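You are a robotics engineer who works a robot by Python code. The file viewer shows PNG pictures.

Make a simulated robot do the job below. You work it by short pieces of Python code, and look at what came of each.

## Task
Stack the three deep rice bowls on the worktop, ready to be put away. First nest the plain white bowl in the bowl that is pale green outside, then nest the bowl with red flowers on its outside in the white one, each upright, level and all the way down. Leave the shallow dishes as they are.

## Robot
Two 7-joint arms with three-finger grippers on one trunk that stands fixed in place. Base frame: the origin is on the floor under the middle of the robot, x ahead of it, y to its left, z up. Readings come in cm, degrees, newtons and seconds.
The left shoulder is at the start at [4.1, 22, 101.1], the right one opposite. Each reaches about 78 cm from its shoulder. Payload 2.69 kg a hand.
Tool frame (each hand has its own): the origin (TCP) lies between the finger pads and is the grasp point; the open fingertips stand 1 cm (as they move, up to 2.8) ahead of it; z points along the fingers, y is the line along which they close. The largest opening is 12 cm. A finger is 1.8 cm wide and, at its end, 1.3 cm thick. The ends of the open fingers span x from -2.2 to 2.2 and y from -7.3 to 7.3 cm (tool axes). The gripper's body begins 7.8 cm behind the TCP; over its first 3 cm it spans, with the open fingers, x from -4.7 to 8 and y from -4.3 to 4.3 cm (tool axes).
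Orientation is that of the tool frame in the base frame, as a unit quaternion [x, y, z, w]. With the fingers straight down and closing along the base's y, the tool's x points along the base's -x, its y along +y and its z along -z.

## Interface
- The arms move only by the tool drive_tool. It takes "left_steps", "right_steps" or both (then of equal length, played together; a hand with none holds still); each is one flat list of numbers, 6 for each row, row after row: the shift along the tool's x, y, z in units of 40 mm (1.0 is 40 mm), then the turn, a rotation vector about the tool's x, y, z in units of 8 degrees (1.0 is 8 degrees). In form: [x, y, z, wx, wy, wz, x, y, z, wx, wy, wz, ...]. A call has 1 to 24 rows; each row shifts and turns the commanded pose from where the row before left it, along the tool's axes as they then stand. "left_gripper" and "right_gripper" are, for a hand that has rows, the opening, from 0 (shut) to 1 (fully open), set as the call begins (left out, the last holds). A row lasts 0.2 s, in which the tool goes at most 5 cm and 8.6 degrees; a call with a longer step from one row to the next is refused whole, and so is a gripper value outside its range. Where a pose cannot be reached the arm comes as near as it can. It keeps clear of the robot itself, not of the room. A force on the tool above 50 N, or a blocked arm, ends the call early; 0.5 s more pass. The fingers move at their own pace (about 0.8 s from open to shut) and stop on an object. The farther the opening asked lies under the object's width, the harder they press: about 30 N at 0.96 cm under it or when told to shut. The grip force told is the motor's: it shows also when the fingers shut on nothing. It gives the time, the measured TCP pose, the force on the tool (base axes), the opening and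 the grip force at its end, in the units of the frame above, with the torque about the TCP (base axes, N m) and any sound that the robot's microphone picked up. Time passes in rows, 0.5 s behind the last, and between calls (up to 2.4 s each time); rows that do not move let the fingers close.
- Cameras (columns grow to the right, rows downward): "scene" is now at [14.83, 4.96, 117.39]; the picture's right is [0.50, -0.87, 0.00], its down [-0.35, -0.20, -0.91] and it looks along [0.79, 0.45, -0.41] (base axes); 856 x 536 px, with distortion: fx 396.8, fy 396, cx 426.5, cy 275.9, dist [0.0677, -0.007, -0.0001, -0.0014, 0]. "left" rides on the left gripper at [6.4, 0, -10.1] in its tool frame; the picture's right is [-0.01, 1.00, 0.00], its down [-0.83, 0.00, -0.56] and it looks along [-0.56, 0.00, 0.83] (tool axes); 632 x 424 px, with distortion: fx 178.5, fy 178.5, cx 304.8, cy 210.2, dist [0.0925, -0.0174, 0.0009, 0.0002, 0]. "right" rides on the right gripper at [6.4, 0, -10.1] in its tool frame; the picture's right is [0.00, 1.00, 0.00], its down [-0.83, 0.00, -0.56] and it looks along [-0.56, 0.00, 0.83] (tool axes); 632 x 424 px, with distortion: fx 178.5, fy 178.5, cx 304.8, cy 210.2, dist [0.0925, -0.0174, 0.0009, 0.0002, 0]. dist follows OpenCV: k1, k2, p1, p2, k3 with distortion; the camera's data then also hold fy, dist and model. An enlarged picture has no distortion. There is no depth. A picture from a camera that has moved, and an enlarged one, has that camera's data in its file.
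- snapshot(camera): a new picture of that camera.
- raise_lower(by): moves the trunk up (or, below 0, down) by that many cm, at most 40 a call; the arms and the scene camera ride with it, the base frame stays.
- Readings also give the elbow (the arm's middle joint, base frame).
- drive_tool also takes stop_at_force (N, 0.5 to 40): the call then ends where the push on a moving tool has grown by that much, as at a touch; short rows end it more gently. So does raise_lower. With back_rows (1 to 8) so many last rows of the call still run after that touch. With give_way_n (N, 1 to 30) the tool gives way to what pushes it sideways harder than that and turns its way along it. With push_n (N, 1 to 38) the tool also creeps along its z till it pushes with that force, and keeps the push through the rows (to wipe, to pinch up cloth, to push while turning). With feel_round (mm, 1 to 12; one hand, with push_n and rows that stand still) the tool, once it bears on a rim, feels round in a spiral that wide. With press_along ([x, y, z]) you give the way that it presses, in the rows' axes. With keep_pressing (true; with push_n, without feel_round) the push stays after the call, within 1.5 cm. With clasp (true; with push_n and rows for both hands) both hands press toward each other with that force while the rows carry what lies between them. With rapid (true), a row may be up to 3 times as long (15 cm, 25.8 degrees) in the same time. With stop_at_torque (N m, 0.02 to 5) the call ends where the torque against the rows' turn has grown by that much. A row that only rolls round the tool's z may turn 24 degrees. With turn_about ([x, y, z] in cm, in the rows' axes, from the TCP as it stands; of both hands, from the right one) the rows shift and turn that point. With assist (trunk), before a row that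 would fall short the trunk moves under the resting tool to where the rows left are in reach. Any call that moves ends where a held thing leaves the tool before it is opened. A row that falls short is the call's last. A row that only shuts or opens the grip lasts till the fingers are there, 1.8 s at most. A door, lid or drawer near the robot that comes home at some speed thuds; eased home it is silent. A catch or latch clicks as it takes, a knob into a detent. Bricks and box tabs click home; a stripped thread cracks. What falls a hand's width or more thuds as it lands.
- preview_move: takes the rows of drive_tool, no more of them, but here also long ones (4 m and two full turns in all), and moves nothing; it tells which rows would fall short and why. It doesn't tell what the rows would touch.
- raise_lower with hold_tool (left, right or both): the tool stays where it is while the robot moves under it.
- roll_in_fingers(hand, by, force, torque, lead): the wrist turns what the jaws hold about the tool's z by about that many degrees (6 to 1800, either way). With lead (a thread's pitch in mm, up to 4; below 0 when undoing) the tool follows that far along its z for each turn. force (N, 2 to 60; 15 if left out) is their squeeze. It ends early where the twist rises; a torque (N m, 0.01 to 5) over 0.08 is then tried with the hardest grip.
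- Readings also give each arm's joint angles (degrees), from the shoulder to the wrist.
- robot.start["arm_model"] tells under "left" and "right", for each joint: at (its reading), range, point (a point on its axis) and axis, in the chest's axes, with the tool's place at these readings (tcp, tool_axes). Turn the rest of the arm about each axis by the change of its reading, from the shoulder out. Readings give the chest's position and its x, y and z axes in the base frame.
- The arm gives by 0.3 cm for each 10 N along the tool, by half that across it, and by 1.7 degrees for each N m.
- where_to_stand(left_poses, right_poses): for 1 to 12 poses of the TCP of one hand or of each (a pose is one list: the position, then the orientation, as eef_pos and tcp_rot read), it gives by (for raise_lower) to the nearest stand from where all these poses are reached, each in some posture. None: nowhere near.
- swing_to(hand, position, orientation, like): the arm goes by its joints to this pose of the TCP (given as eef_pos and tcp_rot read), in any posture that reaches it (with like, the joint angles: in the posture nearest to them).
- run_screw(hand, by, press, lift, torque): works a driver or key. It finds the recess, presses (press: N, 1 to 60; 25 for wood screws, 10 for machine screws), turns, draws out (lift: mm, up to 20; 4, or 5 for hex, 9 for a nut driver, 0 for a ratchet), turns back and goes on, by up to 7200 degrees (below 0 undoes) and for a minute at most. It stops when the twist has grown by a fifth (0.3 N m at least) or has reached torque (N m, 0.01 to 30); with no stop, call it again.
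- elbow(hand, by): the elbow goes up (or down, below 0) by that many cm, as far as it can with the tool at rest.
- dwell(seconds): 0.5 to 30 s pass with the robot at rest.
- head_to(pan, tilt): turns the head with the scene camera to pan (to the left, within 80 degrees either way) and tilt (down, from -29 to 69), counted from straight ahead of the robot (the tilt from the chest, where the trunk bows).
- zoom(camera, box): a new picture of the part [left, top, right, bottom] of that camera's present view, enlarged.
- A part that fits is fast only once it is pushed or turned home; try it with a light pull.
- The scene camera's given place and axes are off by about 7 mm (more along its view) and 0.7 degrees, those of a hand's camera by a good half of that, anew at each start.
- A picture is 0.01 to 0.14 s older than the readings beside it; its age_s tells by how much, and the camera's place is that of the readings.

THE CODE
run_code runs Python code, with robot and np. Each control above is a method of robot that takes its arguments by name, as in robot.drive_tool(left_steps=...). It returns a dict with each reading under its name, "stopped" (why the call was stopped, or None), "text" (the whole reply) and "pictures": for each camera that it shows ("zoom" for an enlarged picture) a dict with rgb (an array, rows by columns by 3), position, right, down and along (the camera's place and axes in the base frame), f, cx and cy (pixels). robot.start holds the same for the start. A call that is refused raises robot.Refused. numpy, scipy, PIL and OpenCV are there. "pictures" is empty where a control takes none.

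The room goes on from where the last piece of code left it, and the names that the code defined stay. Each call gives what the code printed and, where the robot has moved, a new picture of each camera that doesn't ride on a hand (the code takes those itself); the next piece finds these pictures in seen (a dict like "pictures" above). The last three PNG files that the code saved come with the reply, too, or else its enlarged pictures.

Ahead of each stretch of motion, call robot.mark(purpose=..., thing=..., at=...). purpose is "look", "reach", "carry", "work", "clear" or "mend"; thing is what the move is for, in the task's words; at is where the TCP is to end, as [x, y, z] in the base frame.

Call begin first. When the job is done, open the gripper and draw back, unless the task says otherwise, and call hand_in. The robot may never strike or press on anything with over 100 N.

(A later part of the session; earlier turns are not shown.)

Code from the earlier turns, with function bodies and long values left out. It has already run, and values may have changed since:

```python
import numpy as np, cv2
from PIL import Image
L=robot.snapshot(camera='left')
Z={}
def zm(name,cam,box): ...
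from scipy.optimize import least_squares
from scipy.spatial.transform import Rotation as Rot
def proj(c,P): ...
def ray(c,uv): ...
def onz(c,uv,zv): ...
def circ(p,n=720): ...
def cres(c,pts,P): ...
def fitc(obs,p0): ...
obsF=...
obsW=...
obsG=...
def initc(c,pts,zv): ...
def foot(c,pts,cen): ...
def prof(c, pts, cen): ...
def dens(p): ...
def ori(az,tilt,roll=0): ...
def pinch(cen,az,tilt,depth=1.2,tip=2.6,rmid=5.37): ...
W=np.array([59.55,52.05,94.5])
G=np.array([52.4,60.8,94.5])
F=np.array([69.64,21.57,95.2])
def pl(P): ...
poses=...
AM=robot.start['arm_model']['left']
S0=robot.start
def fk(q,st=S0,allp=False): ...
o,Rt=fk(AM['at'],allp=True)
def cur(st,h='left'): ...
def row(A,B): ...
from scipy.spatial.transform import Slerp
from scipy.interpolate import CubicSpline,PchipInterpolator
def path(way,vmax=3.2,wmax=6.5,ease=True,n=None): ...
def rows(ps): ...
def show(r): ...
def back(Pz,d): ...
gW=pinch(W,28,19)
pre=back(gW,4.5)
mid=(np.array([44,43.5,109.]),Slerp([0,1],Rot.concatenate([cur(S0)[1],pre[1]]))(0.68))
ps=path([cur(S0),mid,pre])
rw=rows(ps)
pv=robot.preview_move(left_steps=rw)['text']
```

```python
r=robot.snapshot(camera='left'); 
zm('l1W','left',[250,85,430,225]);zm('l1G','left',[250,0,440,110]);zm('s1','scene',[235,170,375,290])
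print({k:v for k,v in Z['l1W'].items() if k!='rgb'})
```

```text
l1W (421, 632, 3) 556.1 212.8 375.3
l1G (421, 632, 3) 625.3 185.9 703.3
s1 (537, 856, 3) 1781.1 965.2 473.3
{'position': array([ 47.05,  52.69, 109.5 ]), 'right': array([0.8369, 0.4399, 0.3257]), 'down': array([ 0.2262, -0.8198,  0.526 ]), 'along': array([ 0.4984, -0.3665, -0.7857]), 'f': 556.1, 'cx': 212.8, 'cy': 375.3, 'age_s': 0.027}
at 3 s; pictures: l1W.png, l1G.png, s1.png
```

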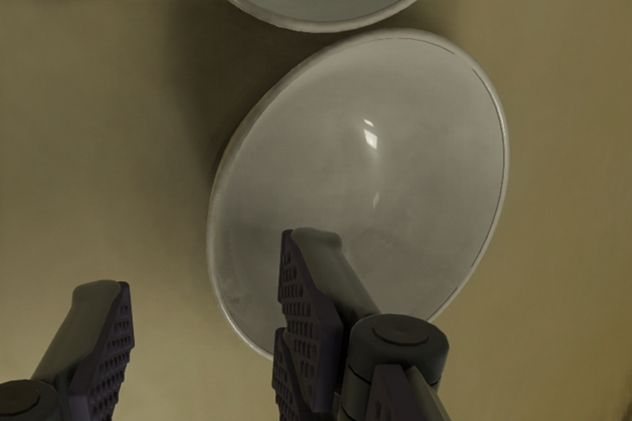

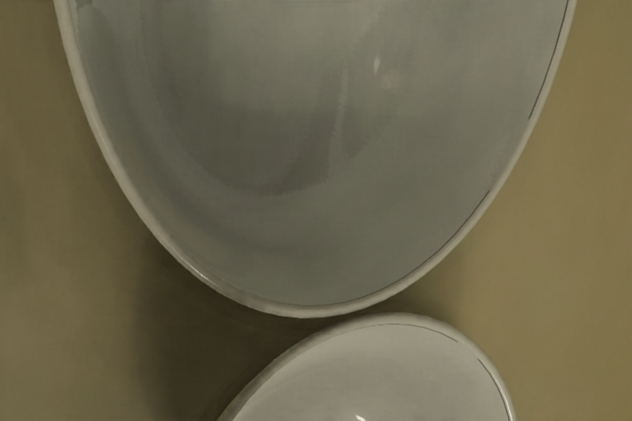

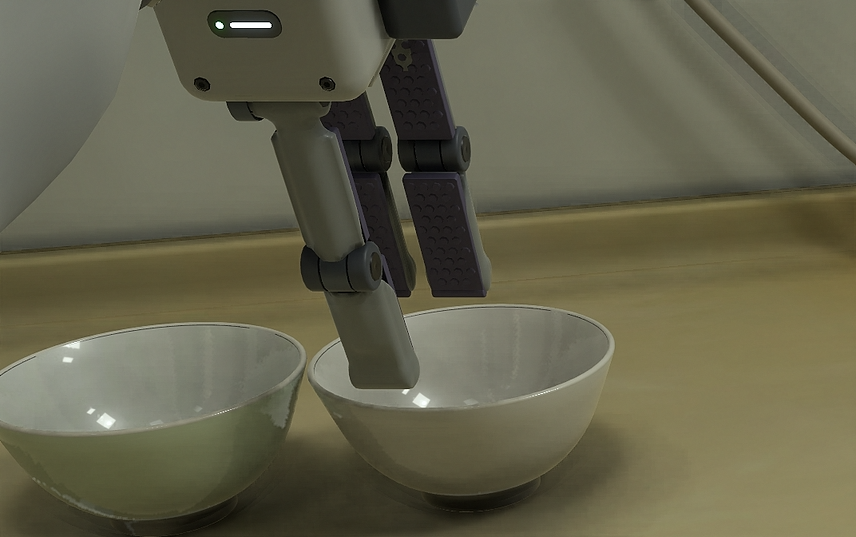

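```python
st1=r if 'left_eef_pos' in r else None
T1=(np.array([53.06,48.43,99.95]),Rot.from_quat([0.507,0.846,0.141,0.085]))
def camR(c): return np.c_[c['right'],c['down'],c['along']]
RC=cur(S0)[1].inv().as_matrix()@camR(L['pictures']['left']); TC=cur(S0)[1].inv().apply(L['pictures']['left']['position']-cur(S0)[0])
def toolfromcam(c):
    Rt=Rot.from_matrix(camR(c)@RC.T);return (np.array(c['position'])-Rt.apply(TC),Rt)
print(toolfromcam(Z['l1W'])[0],toolfromcam(Z['l1W'])[1].as_quat())
def adj(c,d):
    c=dict(c);M=camR(c);c['position']=np.array(c['position'])+M@d[:3];M=M@Rot.from_rotvec(np.radians(d[3:])).as_matrix()
    c['right'],c['down'],c['along']=M.T;return c
oW=obsW+[('l1W',[(206,240),(213,185),(240,125),(290,71),(340,41),(395,28),(445,39),(485,73),(505,120),(509,170),(495,225),(470,277),(435,318),(270,359),(240,335),(215,290)]),
 ('sW',[(151,215),(175,179),(250,137),(350,109),(460,99),(560,103),(640,127),(675,168),(655,205),(590,242),(500,268),(400,282),(300,282),(200,264)])]
oG=obsG+[('l1G',[(53,0),(70,70),(100,148),(140,218),(190,273),(250,307),(310,318),(370,306),(430,268),(490,205),(535,128),(562,55),(577,0)]),
 ('sG',[(119,226),(145,187),(220,146),(320,113),(420,95),(520,90),(620,99),(672,123),(688,152),(665,188),(600,226),(500,260),(400,281),(300,287),(200,281),(140,260)])]
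oF=list(obsF)
TR0=cur(S0,'right');TL0=cur(S0)
fing=[('lf1',TL0,(418,51),.9,-6,0),('lf1',TL0,(435,104),-.9,-6,0),('lf2',TL0,(202,31),2.2,6,0),('lf2',TL0,(185,88),.4,6,0),('lf2',TL0,(178,114),-.4,6,0),('lf2',TL0,(164,159),-2.2,6,0),
('l1W',T1,(129,283),.9,-1.82,1),('l1W',T1,(134,346),-.9,-1.82,1),('l1W',T1,(283,231),2.2,1.82,1),('l1W',T1,(278,299),.4,1.82,1),('l1W',T1,(275,330),-.4,1.82,1),('l1W',T1,(272,385),-2.2,1.82,1),
('s1',T1,(433,296),-.4,1.82,1),('s1',T1,(484,296),-2.2,1.82,1),('s1',T1,(410,296),.4,1.82,1),
('sF',TR0,(207,303),2.2,6,0),('sF',TR0,(322,194),.4,6,0),('sF',TR0,(347,168),-.4,6,0),('sF',TR0,(438,84),-2.2,6,0)]
def unpack(x): return x[0:4],x[4:8],x[8:12],{'s':x[12:18],'l':x[18:24],'r':x[24:30]},x[30:32]
def RES(x):
    w,g,f_,D,tp=unpack(x);out=[]
    for o,pp in((oW,w),(oG,g),(oF,f_)):
        P=circ(pp,1440)
        for k,pts in o: out+=list(np.array(cres(adj(Z[k],D[k[0]]),np.array(pts,float),P))/2.5)
    for k,T,uv,xx,yy,j in fing:
        c=adj(Z[k],D[k[0]]);q=proj(c,T[0]+T[1].apply([xx,yy,tp[j]]))[0]
        dist=np.linalg.norm(T[0]-c['position'])
        out+=list((q-uv)/c['f']*dist/0.12)
    out+=list(D['s']/[.4,.4,.7,.4,.4,.4])+list(D['l']/.25)+list(D['r']/.25)+[(tp[0]-.92)/.1]
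    return np.array(out)
x0=np.r_[W,5.55,G,5.55,F,5.55,np.zeros(18),.9,2.7]
def jac(fn,x,h=1e-3):
    f0=fn(x);return np.array([(fn(x+h*e)-f0)/h for e in np.eye(len(x))]).T
sol=least_squares(RES,x0,jac=lambda x:jac(RES,x),max_nfev=15)
np.set_printoptions(precision=2,suppress=True,linewidth=160)
print(unpack(sol.x),np.sqrt(np.mean(sol.fun**2)));print(sol.fun[-19-2*len(fing):])
print(np.sqrt(np.diag(np.linalg.inv(sol.jac.T@sol.jac))))
```

```text
[ 53.02578245  48.48195497 100.01499177] [0.50766952 0.8455229  0.14147638 0.08571533]
(array([59.52, 52.43, 94.02,  5.53]), array([52.4 , 61.12, 94.04,  5.56]), array([70.17, 21.71, 94.44,  5.59]), {'s': array([-0.27, -0.16, -0.18, -0.57,  0.06,  0.41]), 'l': array([ 0.27, -0.08,  0.14,  0.21, -0.03, -0.2 ]), 'r': array([ 0.01, -0.12,  0.3 ,  0.17, -0.11, -0.09])}, array([0.87, 2.65])) 0.41855835062493846
[ 0.12 -0.21  0.17 -0.06  0.02 -0.56 -0.17  0.21 -0.18 -0.29 -0.22  0.39  0.09 -0.02  0.26  0.02 -0.29 -0.07 -0.22  0.34 -0.02 -0.18 -0.15  0.23  0.01 -0.02
  0.49  0.01 -0.1  -0.03  0.18 -0.31 -0.5   0.37  0.31 -0.26 -0.42  0.33 -0.68 -0.4  -0.26 -1.41  0.15  1.03  1.09 -0.31  0.54  0.85 -0.1  -0.81  0.02 -0.48
  1.2   0.67 -0.46 -0.37 -0.5 ]
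[0.08 0.04 0.13 0.03 0.07 0.07 0.14 0.03 0.23 0.09 0.18 0.04 0.11 0.11 0.24 0.12 0.15 0.15 0.05 0.07 0.09 0.08 0.1  0.14 0.19 0.18 0.19 0.17 0.15 0.14 0.09
 0.14]
at 3 s; pictures: none, as the robot has not moved
```

```python
w_,g_,f_,D,tp=unpack(sol.x)
W=np.array([59.52,52.43,94.15]);G=np.array([52.40,61.12,94.15]);F=np.array([70.17,21.71,94.6])
T1m=((T1[0]+toolfromcam(Z['l1W'])[0])/2,toolfromcam(Z['l1W'])[1])
gW=pinch(W,28,19.5,depth=1.35,rmid=5.15);print(gW[0])
ps=path([T1m,gW],vmax=1.4);rw=rows(ps)
robot.mark(purpose='reach',thing='plain white bowl',at=[float(v) for v in gW[0]])
r=robot.drive_tool(left_steps=rw);show(r)
if r['stopped'] is None and np.linalg.norm(r['left_contact_force'])<3:
    r=robot.drive_tool(left_steps=[0]*6,left_gripper=0.0);show(r)
T2=cur(r)
zm('l2','left',[220,85,440,255]);zm('s2','scene',[240,205,370,295])
```

```text
[54.6  49.82 95.33]
{'stopped': None, 'time': 4.9, 'left_eef_pos': [54.58, 49.86, 95.49], 'left_tcp_rot': [0.507, 0.845, 0.145, 0.088], 'left_contact_force': [0.9, 0.2, -0.1], 'left_ft_torque': [0.01, -0.01, -0.01], 'left_gripper_width': 3.65, 'left_gripper_force': 0.1, 'left_joint angles': [144.5, 5.6, -60.7, 53.6, 52.5, -69.2, -112.7], 'left_elbow': [28.76, 27.34, 115.52], "left joints allow a turn about the tool's z of": [90.0, -290.0], 'chest position': [2.32, -0.04, 101.74]}
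["left joints allow a turn about the tool's z of: [90.0, -290.0]"]
{'stopped': None, 'time': 5.9, 'left_eef_pos': [54.59, 49.86, 95.48], 'left_tcp_rot': [0.507, 0.845, 0.145, 0.088], 'left_contact_force': [0.0, -0.5, 0.1], 'left_mean force': [-0.12, 0.07, -0.08], 'left_ft_torque': [0.0, -0.02, -0.03], 'left_gripper_width': 0.81, 'left_gripper_force': 30.0, 'left_joint angles': [144.5, 5.7, -60.7, 53.6, 52.5, -69.1, -112.8], 'left_elbow': [28.76, 27.34, 115.52], "left joints allow a turn about the tool's z of": [90.0, -290.0], 'chest position': [2.32, -0.04, 101.74]}
["left joints allow a turn about the tool's z of: [90.0, -290.0]"]
l2 (421, 632, 3) 455.6 256.8 307.8
s2 (537, 856, 3) 2368.9 1143.5 422.4
at 6 s; pictures: scene, l2.png, s2.png
```

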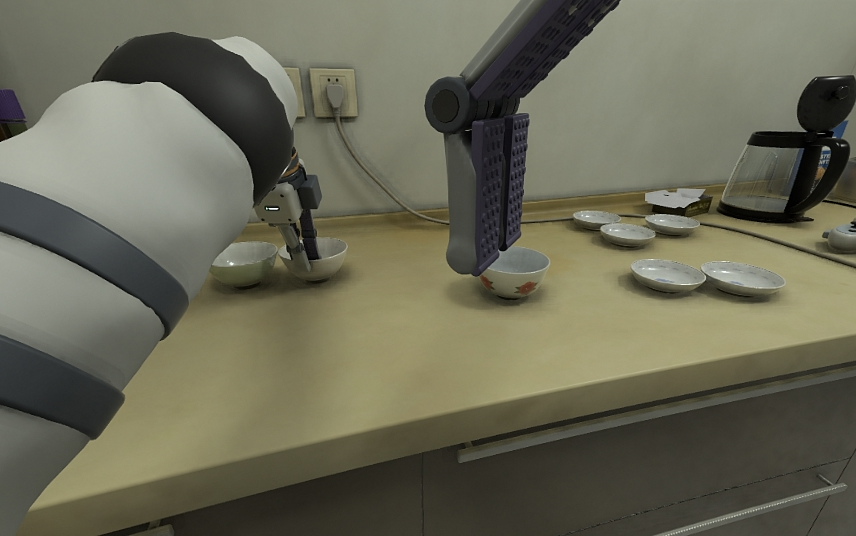

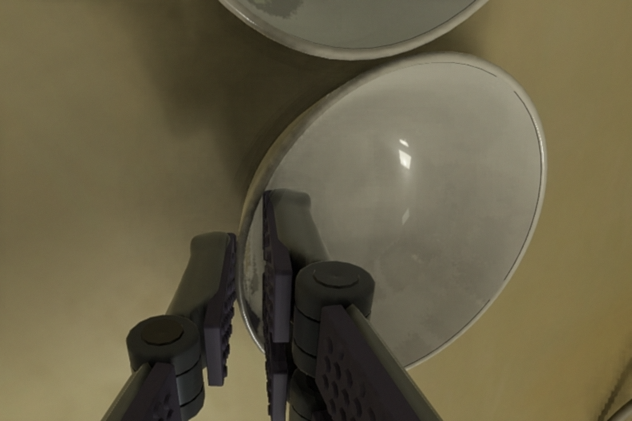

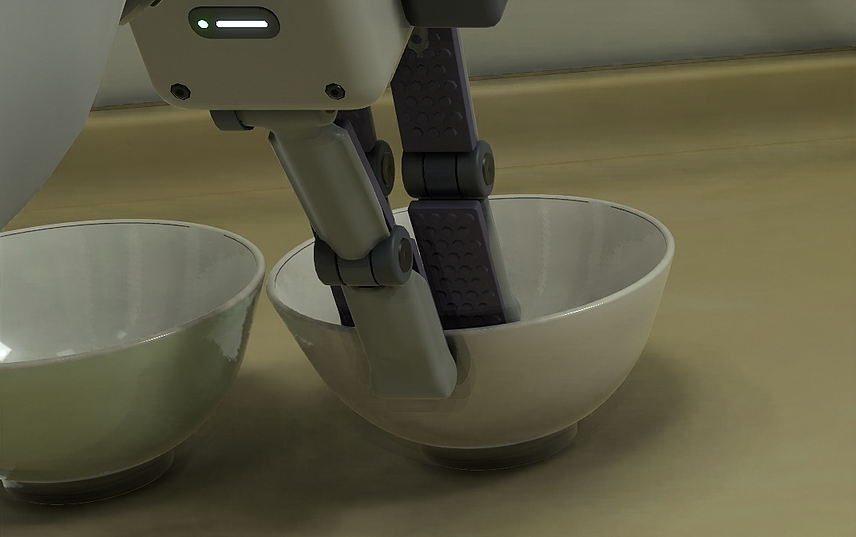

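```python
T2=toolfromcam(Z['l2']);T2=((T2[0]+np.array([54.585,49.86,95.485]))/2,T2[1])
up=(T2[0]+[0,0,6.5],T2[1])
ps=path([T2,up],vmax=1.6);rw=rows(ps);print(robot.preview_move(left_steps=rw)['text'])
robot.mark(purpose='carry',thing='plain white bowl',at=[47.9,57.6,96.7])
r=robot.drive_tool(left_steps=rw);show(r);r3=r
zm('l3','left',[220,85,440,255]);zm('s3','scene',[195,175,365,295])
```

```text
every row is in reach
{'stopped': None, 'time': 7.7, 'left_eef_pos': [54.69, 49.82, 101.93], 'left_tcp_rot': [0.506, 0.846, 0.145, 0.088], 'left_contact_force': [-0.7, -0.1, -0.3], 'left_ft_torque': [0.02, 0.01, 0.02], 'left_gripper_width': 0.03, 'left_gripper_force': 22.1, 'left_joint angles': [147.1, 10.5, -62.4, 37.9, 48.2, -80.4, -105.4], 'left_elbow': [27.81, 29.82, 116.31], "left joints allow a turn about the tool's z of": [70.0, -280.0], 'chest position': [2.32, -0.04, 101.74]}
["left joints allow a turn about the tool's z of: [70.0, -280.0]"]
l3 (421, 632, 3) 455.6 256.8 307.8
s3 (537, 856, 3) 1781.1 1072.5 450.7
at 8 s; pictures: scene, l3.png, s3.png
```

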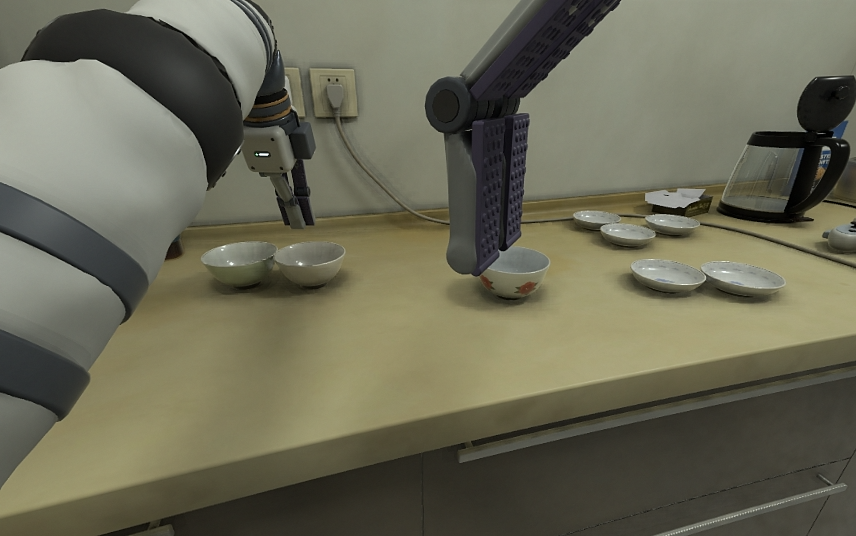

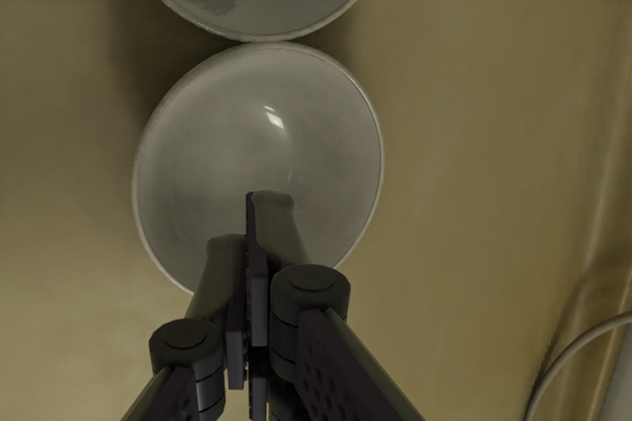

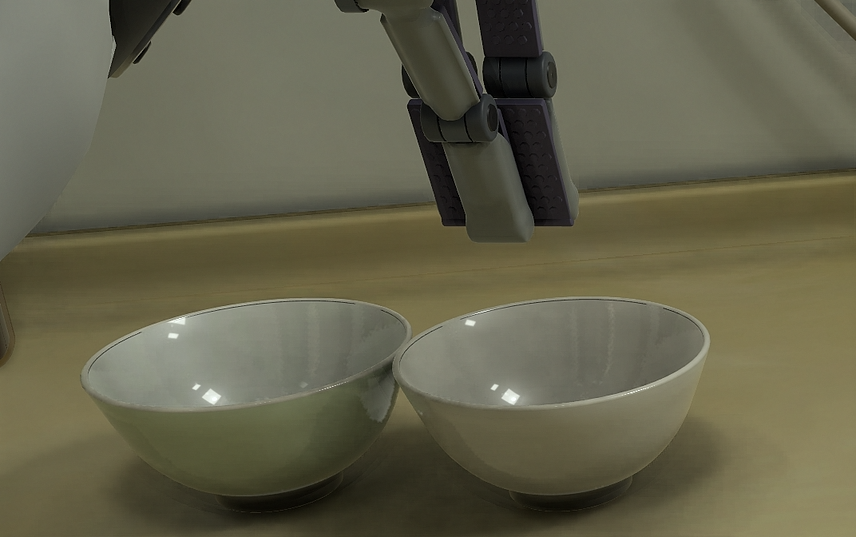

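```python
zm('l3W','left',[250,85,370,200]);zm('l3G','left',[240,0,400,110]);zm('s3b','scene',[195,225,355,300])
print(r3['text'])
```

```text
l3W (421, 632, 3) 679.6 296.7 459.8
l3G (421, 632, 3) 733.6 257.5 806.8
s3b (537, 856, 3) 2191.7 1249.0 342.0
time: 7.7
left_eef_pos: [54.69, 49.82, 101.93]
left_tcp_rot: [0.506, 0.846, 0.145, 0.088]
left_contact_force: [-0.7, -0.1, -0.3]
left_ft_torque: [0.02, 0.01, 0.02]
left_gripper_width: 0.03
left_gripper_force: 22.1
left_joint angles: [147.1, 10.5, -62.4, 37.9, 48.2, -80.4, -105.4]
left_elbow: [27.81, 29.82, 116.31]
right_eef_pos: [28.03, 3.58, 112.99]
right_tcp_rot: [0.0, 1.0, 0.001, 0.002]
right_contact_force: [-0.1, 0.2, -0.2]
right_ft_torque: [0.01, 0.02, -0.01]
right_gripper_width: 12.0
right_gripper_force: 0.0
right_joint angles: [169.7, 2.6, 85.4, 71.8, -33.5, -105.0, 74.9]
right_elbow: [19.49, -20.53, 125.71]
left joints allow a turn about the tool's z of: [70.0, -280.0]
trunk travel left (down, up): [-37.8, 5.9]
chest position: [2.32, -0.04, 101.74]
chest axes: [[0.9297, 0.0, -0.3684], [0.0, 1.0, 0.0], [0.3684, 0.0, 0.9297]]
head pan, tilt: [29.8, 24.1]
at 8 s; pictures: l3W.png, l3G.png, s3b.png
```

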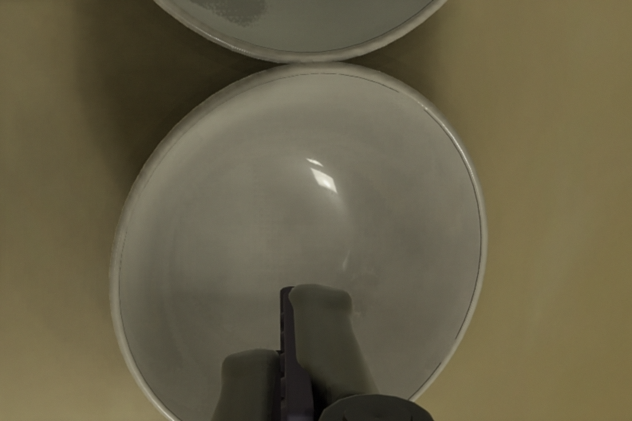

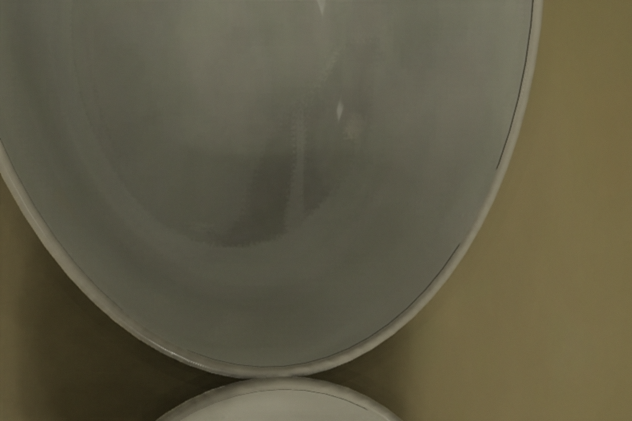

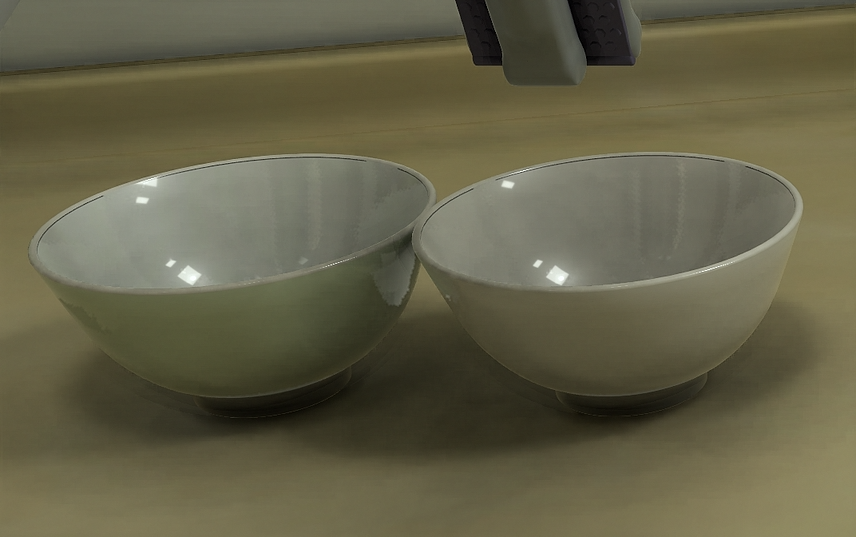

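```python
oW2=[('l3W',[(109,285),(118,220),(150,155),(200,104),(260,71),(320,62),(380,72),(435,107),(470,160),(487,230),(479,300),(450,360),(415,400),(165,418),(130,370)]),
('s3b',[(412,238),(440,202),(510,173),(590,157),(660,152),(730,158),(785,179),(803,205),(785,235),(730,264),(650,285),(580,292),(500,288),(440,270)])]
oG2=[('l3G',[(0,178),(50,256),(110,319),(180,361),(265,379),(340,365),(410,321),(470,244),(515,140),(543,10)]),
('s3b',[(28,254),(55,216),(130,181),(220,160),(310,153),(380,159),(425,177),(437,196),(390,240),(320,270),(230,289),(150,294),(80,288),(42,273)])]
# white bowl while pinched (l2) adds a close view of its first place; green seen there too
def RES2(x):
    out=list(RES(x[:32]));w,g,f_,D,tp=unpack(x[:32])
    for o,pp in((oW2,[x[32],x[33],w[2],w[3]]),(oG2,[x[34],x[35],g[2],g[3]])):
        P=circ(pp,1440)
        for k,pts in o: out+=list(np.array(cres(adj(Z[k],D[k[0]]),np.array(pts,float),P))/2.5)
    return np.array(out)
sol2=least_squares(RES2,np.r_[sol.x,57.5,51,52.4,61.1],jac=lambda x:jac(RES2,x),max_nfev=15)
print(unpack(sol2.x[:32]),sol2.x[32:],np.sqrt(np.mean(sol2.fun**2)))
D=unpack(sol2.x[:32])[3]
W2=np.r_[sol2.x[32:34],sol2.x[2]];G2=np.r_[sol2.x[34:36],sol2.x[6]];print(np.linalg.norm(W2-G2),np.degrees(np.arctan2(*(G2-W2)[1::-1])))
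def oriD(az,lean):
    a=np.radians(az);t=np.radians(lean)
    f=np.array([np.cos(a),np.sin(a),0]);u=np.array([0,0,1.])
    zt=f*np.sin(t)-u*np.cos(t);yt=np.cross(u,f);return Rot.from_matrix(np.c_[np.cross(yt,zt),yt,zt])
def span(cen,az,lean,d=0.85,tip=1.3):
    Rr=oriD(az,lean);return (np.array(cen)+Rr.apply([0,0,d-tip]),Rr)
def handpts(tip=1.0,half=6):
    P=[]
    for xs,sg in(((-.9,.9),-1),((.4,2.2),1),((-2.2,-.4),1)):
        for xx in np.linspace(*xs,4):
            for yy in np.linspace(half,half+1.3,4):
                for zz in np.linspace(tip-5,tip,16): P.append([xx,sg*yy,zz])
    for xx in np.linspace(-4.7,8,12):
        for yy in np.linspace(-4.3,4.3,9):
            for zz in(-7.8,-9.3,-10.8): P.append([xx,yy,zz])
    return np.array(P)
HP=handpts()
def rimclear(T,cen,r=5.42):
    P=T[0]+T[1].apply(HP);rr=np.linalg.norm(P[:,:2]-cen[:2],axis=1)
    d=np.hypot(rr-r,P[:,2]-cen[2])-0.15
    d[(rr<r)&(P[:,2]<cen[2])]*=-1
    return d.min()
SH=np.array([4.2,22,101.1])
wd=lambda T:np.linalg.norm(T[0]-T[1].apply([0,0,22.03])-SH)
for az in(-35,-30,-25,-20,-15,-10,60,65,70,75,80):
    print(az,[(lean,round(rimclear(span(W2,az,lean),G2),2),round(wd(span(W2,az,lean)),1),round(wd(span(W2+[0,0,6.5],az,lean)),1)) for lean in(25,30,35)])
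for lean in(25,30,35): print('G',lean,[(az,round(wd(span(G2+[0,0,6.5],az,lean)),1)) for az in(10,25,39,55,70)])
```

```text
(array([59.52, 52.43, 94.03,  5.55]), array([52.4 , 61.14, 94.04,  5.58]), array([70.15, 21.7 , 94.44,  5.59]), {'s': array([-0.27, -0.17, -0.17, -0.57,  0.07,  0.43]), 'l': array([ 0.26, -0.08,  0.12,  0.22, -0.01, -0.17]), 'r': array([-0.01, -0.13,  0.29,  0.17, -0.1 , -0.09])}, array([0.87, 2.66])) [57.82 51.44 52.45 61.12] 0.4172506664981064
11.075668199714235 119.00280346256638
-35 [(25, np.float64(1.85), np.float64(59.1), np.float64(60.9)), (30, np.float64(1.66), np.float64(58.4), np.float64(60.1)), (35, np.float64(1.45), np.float64(57.8), np.float64(59.4))]
-30 [(25, np.float64(1.35), np.float64(58.4), np.float64(60.2)), (30, np.float64(1.18), np.float64(57.5), np.float64(59.3)), (35, np.float64(0.99), np.float64(56.7), np.float64(58.4))]
-25 [(25, np.float64(0.86), np.float64(57.6), np.float64(59.5)), (30, np.float64(0.71), np.float64(56.6), np.float64(58.4)), (35, np.float64(0.55), np.float64(55.7), np.float64(57.4))]
-20 [(25, np.float64(0.33), np.float64(56.9), np.float64(58.8)), (30, np.float64(0.19), np.float64(55.8), np.float64(57.6)), (35, np.float64(0.07), np.float64(54.7), np.float64(56.4))]
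-15 [(25, np.float64(-0.08), np.float64(56.3), np.float64(58.2)), (30, np.float64(-0.05), np.float64(55.0), np.float64(56.8)), (35, np.float64(-0.23), np.float64(53.8), np.float64(55.6))]
-10 [(25, np.float64(-1.29), np.float64(55.7), np.float64(57.6)), (30, np.float64(-1.15), np.float64(54.3), np.float64(56.1)), (35, np.float64(-1.03), np.float64(53.0), np.float64(54.7))]
60 [(25, np.float64(-0.21), np.float64(54.9), np.float64(56.8)), (30, np.float64(-0.07), np.float64(53.3), np.float64(55.2)), (35, np.float64(-0.01), np.float64(51.8), np.float64(53.6))]
65 [(25, np.float64(0.02), np.float64(55.4), np.float64(57.3)), (30, np.float64(0.05), np.float64(54.0), np.float64(55.8)), (35, np.float64(0.09), np.float64(52.6), np.float64(54.3))]
70 [(25, np.float64(0.16), np.float64(56.0), np.float64(57.9)), (30, np.float64(0.27), np.float64(54.7), np.float64(56.5)), (35, np.float64(0.41), np.float64(53.4), np.float64(55.1))]
75 [(25, np.float64(0.39), np.float64(56.6), np.float64(58.5)), (30, np.float64(0.57), np.float64(55.4), np.float64(57.2)), (35, np.float64(0.77), np.float64(54.3), np.float64(56.0))]
80 [(25, np.float64(0.9), np.float64(57.3), np.float64(59.1)), (30, np.float64(1.03), np.float64(56.2), np.float64(58.0)), (35, np.float64(1.19), np.float64(55.2), np.float64(56.9))]
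G 25 [(10, np.float64(57.5)), (25, np.float64(56.5)), (39, np.float64(56.2)), (55, np.float64(56.6)), (70, np.float64(57.7))]
G 30 [(10, np.float64(55.9)), (25, np.float64(54.7)), (39, np.float64(54.3)), (55, np.float64(54.8)), (70, np.float64(56.1))]
G 35 [(10, np.float64(54.2)), (25, np.float64(52.8)), (39, np.float64(52.4)), (55, np.float64(52.9)), (70, np.float64(54.5))]
at 8 s; pictures: none, as the robot has not moved
```

```python
T3=toolfromcam(Z['l3']);T3=((T3[0]+np.array(r3['left_eef_pos']))/2,T3[1])
gW=span(W2,74,34,d=1.0,tip=1.45);pre=back(gW,3.8)
sl=Slerp([0,1],Rot.concatenate([T3[1],pre[1]]))
way=[T3,(np.array([54.8,48.3,101.0]),sl(0.5)),pre]
ps=path(way,vmax=3,wmax=8.0);rw=rows(ps);print(len(ps)-1,gW[0],pre[0],np.abs(np.array(rw).reshape(-1,6)).max(0))
print([round(min(rimclear(q,W2),rimclear(q,G2)),1) for q in ps]);print([round(wd(q),1) for q in ps])
pv=robot.preview_move(left_steps=rw+row(pre,gW))['text'];print(pv)
if 'every row' in pv:
    robot.mark(purpose='mend',thing='plain white bowl',at=[float(v) for v in gW[0]])
    r=robot.drive_tool(left_steps=rw,left_gripper=1.0);show(r);r4=r
    Z['l4']=robot.snapshot(camera='left')['pictures']['left'];Image.fromarray(Z['l4']['rgb']).resize((1264,848)).save('l4.png')
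    zm('l4W','left',[190,130,430,290]);zm('s4','scene',[220,190,390,300])
```

```text
19 [57.75 51.19 94.4 ] [57.16 49.15 97.55] [0.06 0.07 0.15 0.22 0.04 0.94]
[np.float64(5.9), np.float64(5.8), np.float64(5.8), np.float64(5.6), np.float64(5.5), np.float64(5.4), np.float64(5.3), np.float64(5.2), np.float64(5.0), np.float64(4.8), np.float64(4.6), np.float64(4.4), np.float64(4.1), np.float64(3.8), np.float64(3.5), np.float64(3.2), np.float64(2.9), np.float64(2.6), np.float64(2.3), np.float64(2.0)]
[np.float64(54.8), np.float64(54.5), np.float64(53.9), np.float64(53.1), np.float64(52.4), np.float64(51.8), np.float64(51.2), np.float64(50.7), np.float64(50.3), np.float64(50.1), np.float64(50.0), np.float64(50.0), np.float64(50.1), np.float64(50.4), np.float64(50.9), np.float64(51.5), np.float64(52.2), np.float64(53.0), np.float64(53.6), np.float64(53.9)]
every row is in reach
{'stopped': None, 'time': 11.9, 'left_eef_pos': [57.0, 49.14, 97.63], 'left_tcp_rot': [-0.575, 0.764, 0.176, 0.234], 'left_contact_force': [0.7, -0.2, 1.4], 'left_ft_torque': [0.03, -0.02, -0.01], 'left_gripper_width': 11.96, 'left_gripper_force': 0.1, 'left_joint angles': [129.9, -5.0, -86.0, 44.8, 56.5, -72.8, 34.4], 'left_elbow': [32.02, 22.13, 110.06], "left joints allow a turn about the tool's z of": [220.0, -140.0], 'chest position': [2.31, 0.05, 101.87]}
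["left joints allow a turn about the tool's z of: [220.0, -140.0]"]
l4W (421, 632, 3) 478.1 303.4 211.4
s4 (537, 856, 3) 1937.9 1011.1 418.6
at 12 s; pictures: scene, l4.png, l4W.png, s4.png
```

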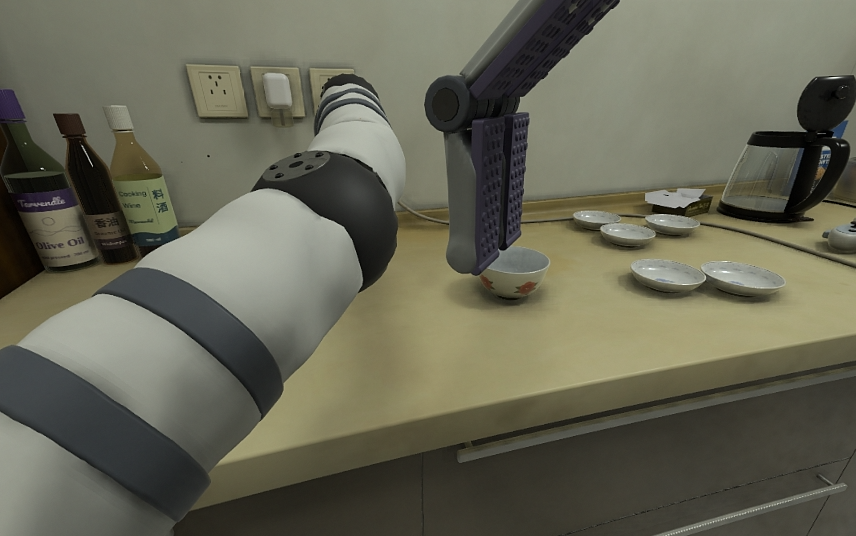

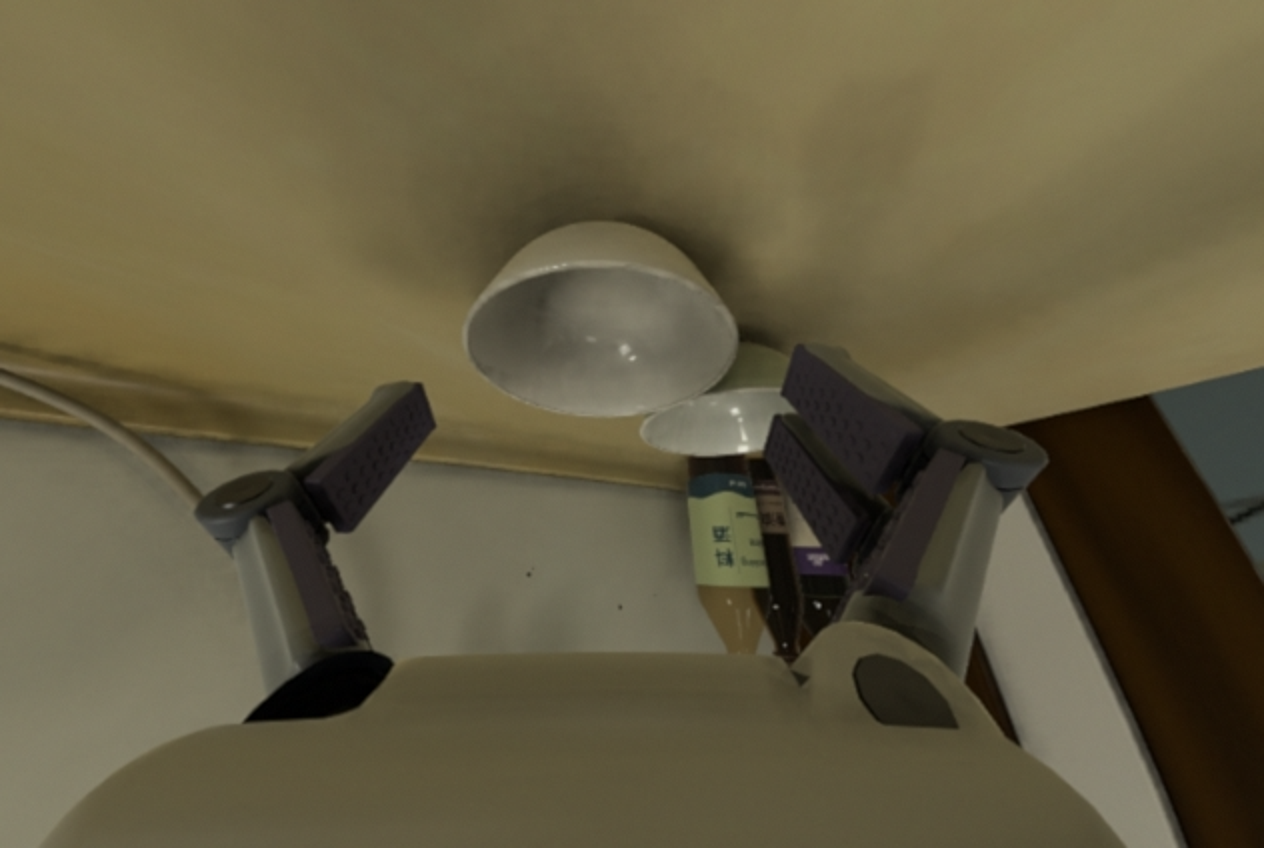

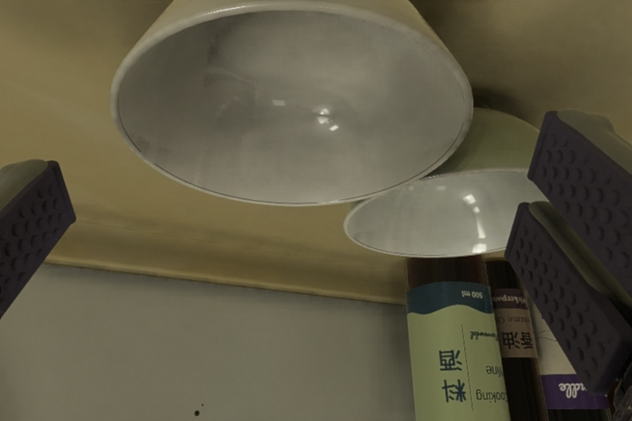

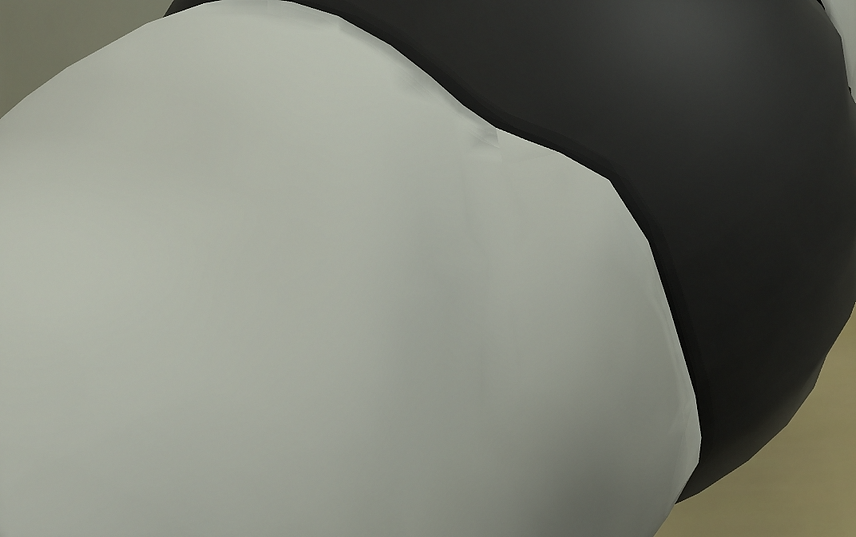

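```python
zm('l4b','left',[222,100,382,215])
c=adj(Z['l4b'],D['l'])
def overlay(name,circs,Dc=None,out=None):
    c=adj(Z[name],D[name[0]] if Dc is None else Dc);im=cv2.resize(Z[name]['rgb'],None,fx=2,fy=2,interpolation=cv2.INTER_CUBIC)
    for pp in circs:
        for q in proj(c,circ(pp,90)): cv2.circle(im,(int(q[0]*2+1),int(q[1]*2+1)),1,(255,0,0),-1)
    Image.fromarray(im).save(out or name+'_o.png')
overlay('l4b',[[*W2,5.55],[*G2,5.57]])
```

```text
l4b (421, 632, 3) 672.2 326.0 403.2
at 12 s; pictures: l4b.png, l4b_o.png
```

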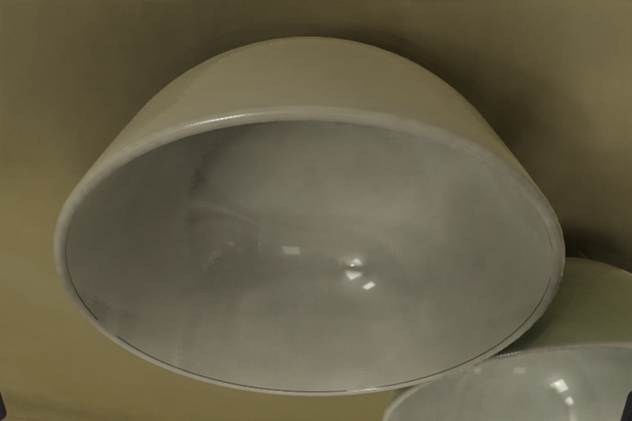

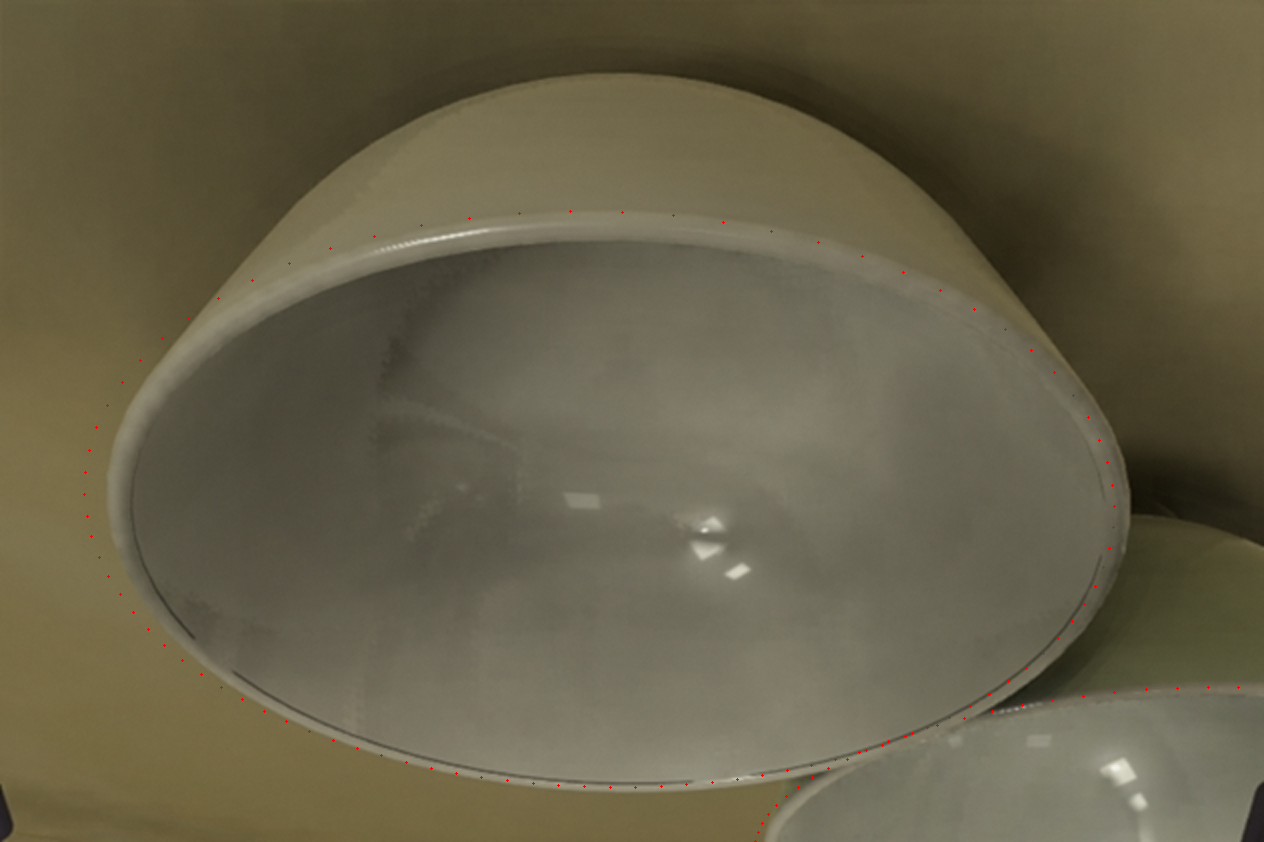

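```python
def fitfix(name,pts,p0,rad):
    c=adj(Z[name],D[name[0]])
    s=least_squares(lambda p:cres(c,np.array(pts,float),circ([*p,rad],1440)),p0,jac=lambda x:jac(lambda p:np.array(cres(c,np.array(pts,float),circ([*p,rad],1440))),x))
    return s.x,np.sqrt(np.mean(s.fun**2))
pts4=np.array([(107,485),(130,405),(200,328),(300,270),(450,225),(620,211),(800,237),(950,293),(1060,372),(1115,440),(1131,505),(1110,590),(1040,677),(900,750),(760,783),(620,793),(450,774),(300,722),(180,640),(120,556)])/2-0.25
W4,e=fitfix('l4b',pts4,W2,5.55);T4=toolfromcam(Z['l4b']);print(W4,e,T4[0],'tool frame',T4[1].inv().apply(W4-T4[0]))
gW=span(W4,74,34,d=1.0,tip=1.45);print(gW[0],rimclear(gW,G2+W4-W2))
m=back(gW,2.0)
ps=path([T4,m,gW],vmax=0.9,ease=False);rw=rows(ps);print(np.array(rw).reshape(-1,6))
robot.mark(purpose='reach',thing='plain white bowl',at=[float(v) for v in gW[0]])
r=robot.drive_tool(left_steps=rw,stop_at_force=5);show(r);r5=r
zm('l5','left',[170,60,450,250])
overlay('l5',[[*W4,5.55]])
```

```text
[57.65 51.52 94.05] 2.749792868906456 [56.84 49.26 97.56] tool frame [-0.03 -0.17  4.25]
[57.58 51.28 94.42] 0.6743656303770641
[[-0.   -0.02  0.19  0.01 -0.    0.01]
 [-0.   -0.01  0.19  0.01 -0.    0.01]
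 [-0.   -0.01  0.19  0.   -0.    0.  ]
 [-0.   -0.    0.19  0.    0.    0.  ]
 [ 0.    0.    0.19  0.    0.    0.  ]]
{'stopped': None, 'time': 13.9, 'left_eef_pos': [57.82, 51.15, 94.42], 'left_tcp_rot': [-0.574, 0.765, 0.177, 0.232], 'left_contact_force': [0.3, 0.0, 0.8], 'left_ft_torque': [-0.01, 0.01, 0.01], 'left_gripper_width': 11.96, 'left_gripper_force': 0.1, 'left_joint angles': [126.7, -0.9, -84.5, 40.6, 56.7, -70.0, 36.0], 'left_elbow': [32.18, 24.1, 108.44], "left joints allow a turn about the tool's z of": [220.0, -140.0], 'chest position': [2.32, 0.05, 101.87]}
["left joints allow a turn about the tool's z of: [220.0, -140.0]"]
l5 (421, 632, 3) 411.7 305.4 329.9
at 14 s; pictures: scene, l5.png, l5_o.png
```

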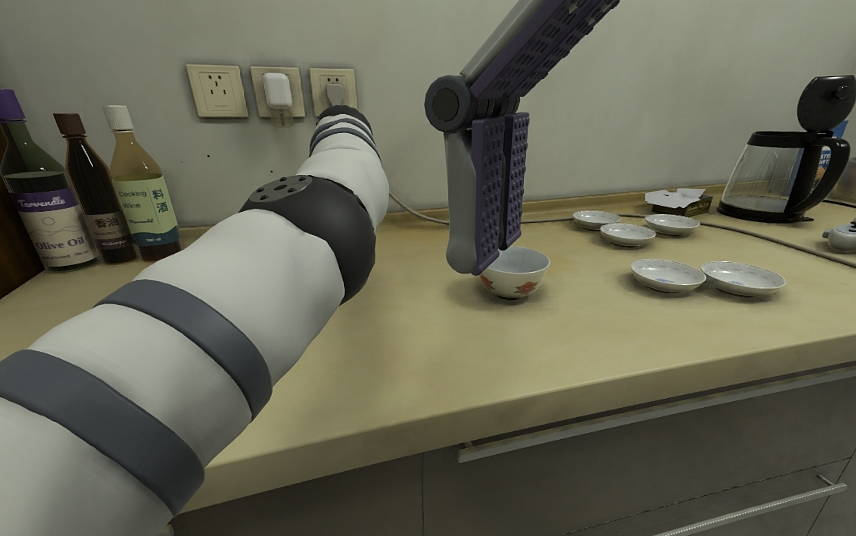

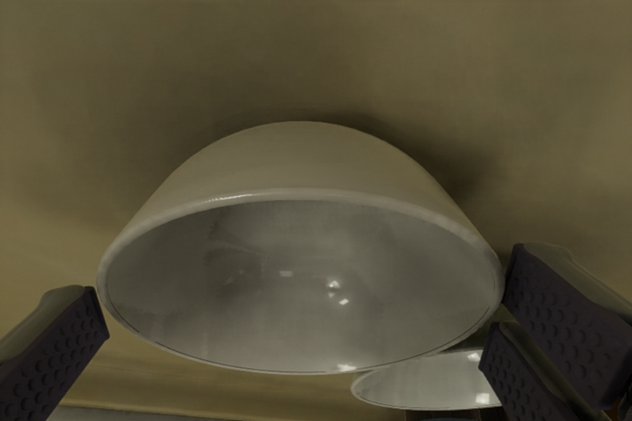

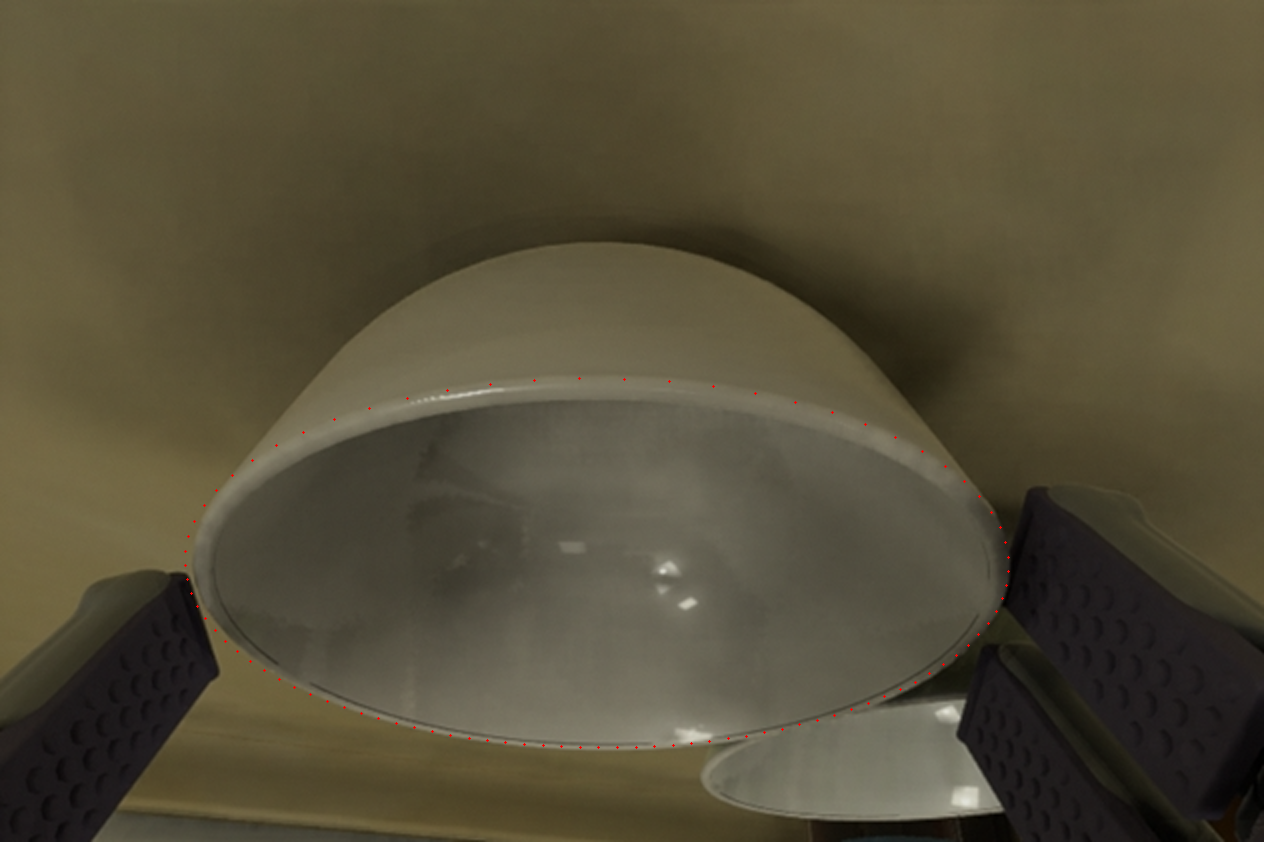

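```python
r=robot.drive_tool(left_steps=[0]*6,left_gripper=0.8);show(r);r6=r
zm('l6','left',[170,60,450,250]);zm('l6a','left',[195,160,275,225]);zm('l6b','left',[355,150,445,235])
overlay('l6',[[*W4,5.55]])
```

```text
{'stopped': None, 'time': 14.6, 'left_eef_pos': [57.8, 51.13, 94.45], 'left_tcp_rot': [-0.574, 0.765, 0.177, 0.232], 'left_contact_force': [1.0, 0.1, 0.8], 'left_mean force': [-0.15, -0.4, 0.59], 'left_ft_torque': [-0.03, 0.0, 0.0], 'left_gripper_width': 11.08, 'left_gripper_force': 29.8, 'left_joint angles': [126.7, -0.9, -84.5, 40.7, 56.7, -70.0, 36.0], 'left_elbow': [32.01, 23.95, 108.36], "left joints allow a turn about the tool's z of": [220.0, -140.0], 'chest position': [2.31, 0.04, 101.87]}
["left joints allow a turn about the tool's z of: [220.0, -140.0]"]
l6 (421, 632, 3) 411.7 305.4 329.9
l6a (421, 632, 3) 1166.1 760.1 324.8
l6b (421, 632, 3) 897.3 -144.6 297.7
at 15 s; pictures: scene, l6a.png, l6b.png, l6_o.png
```

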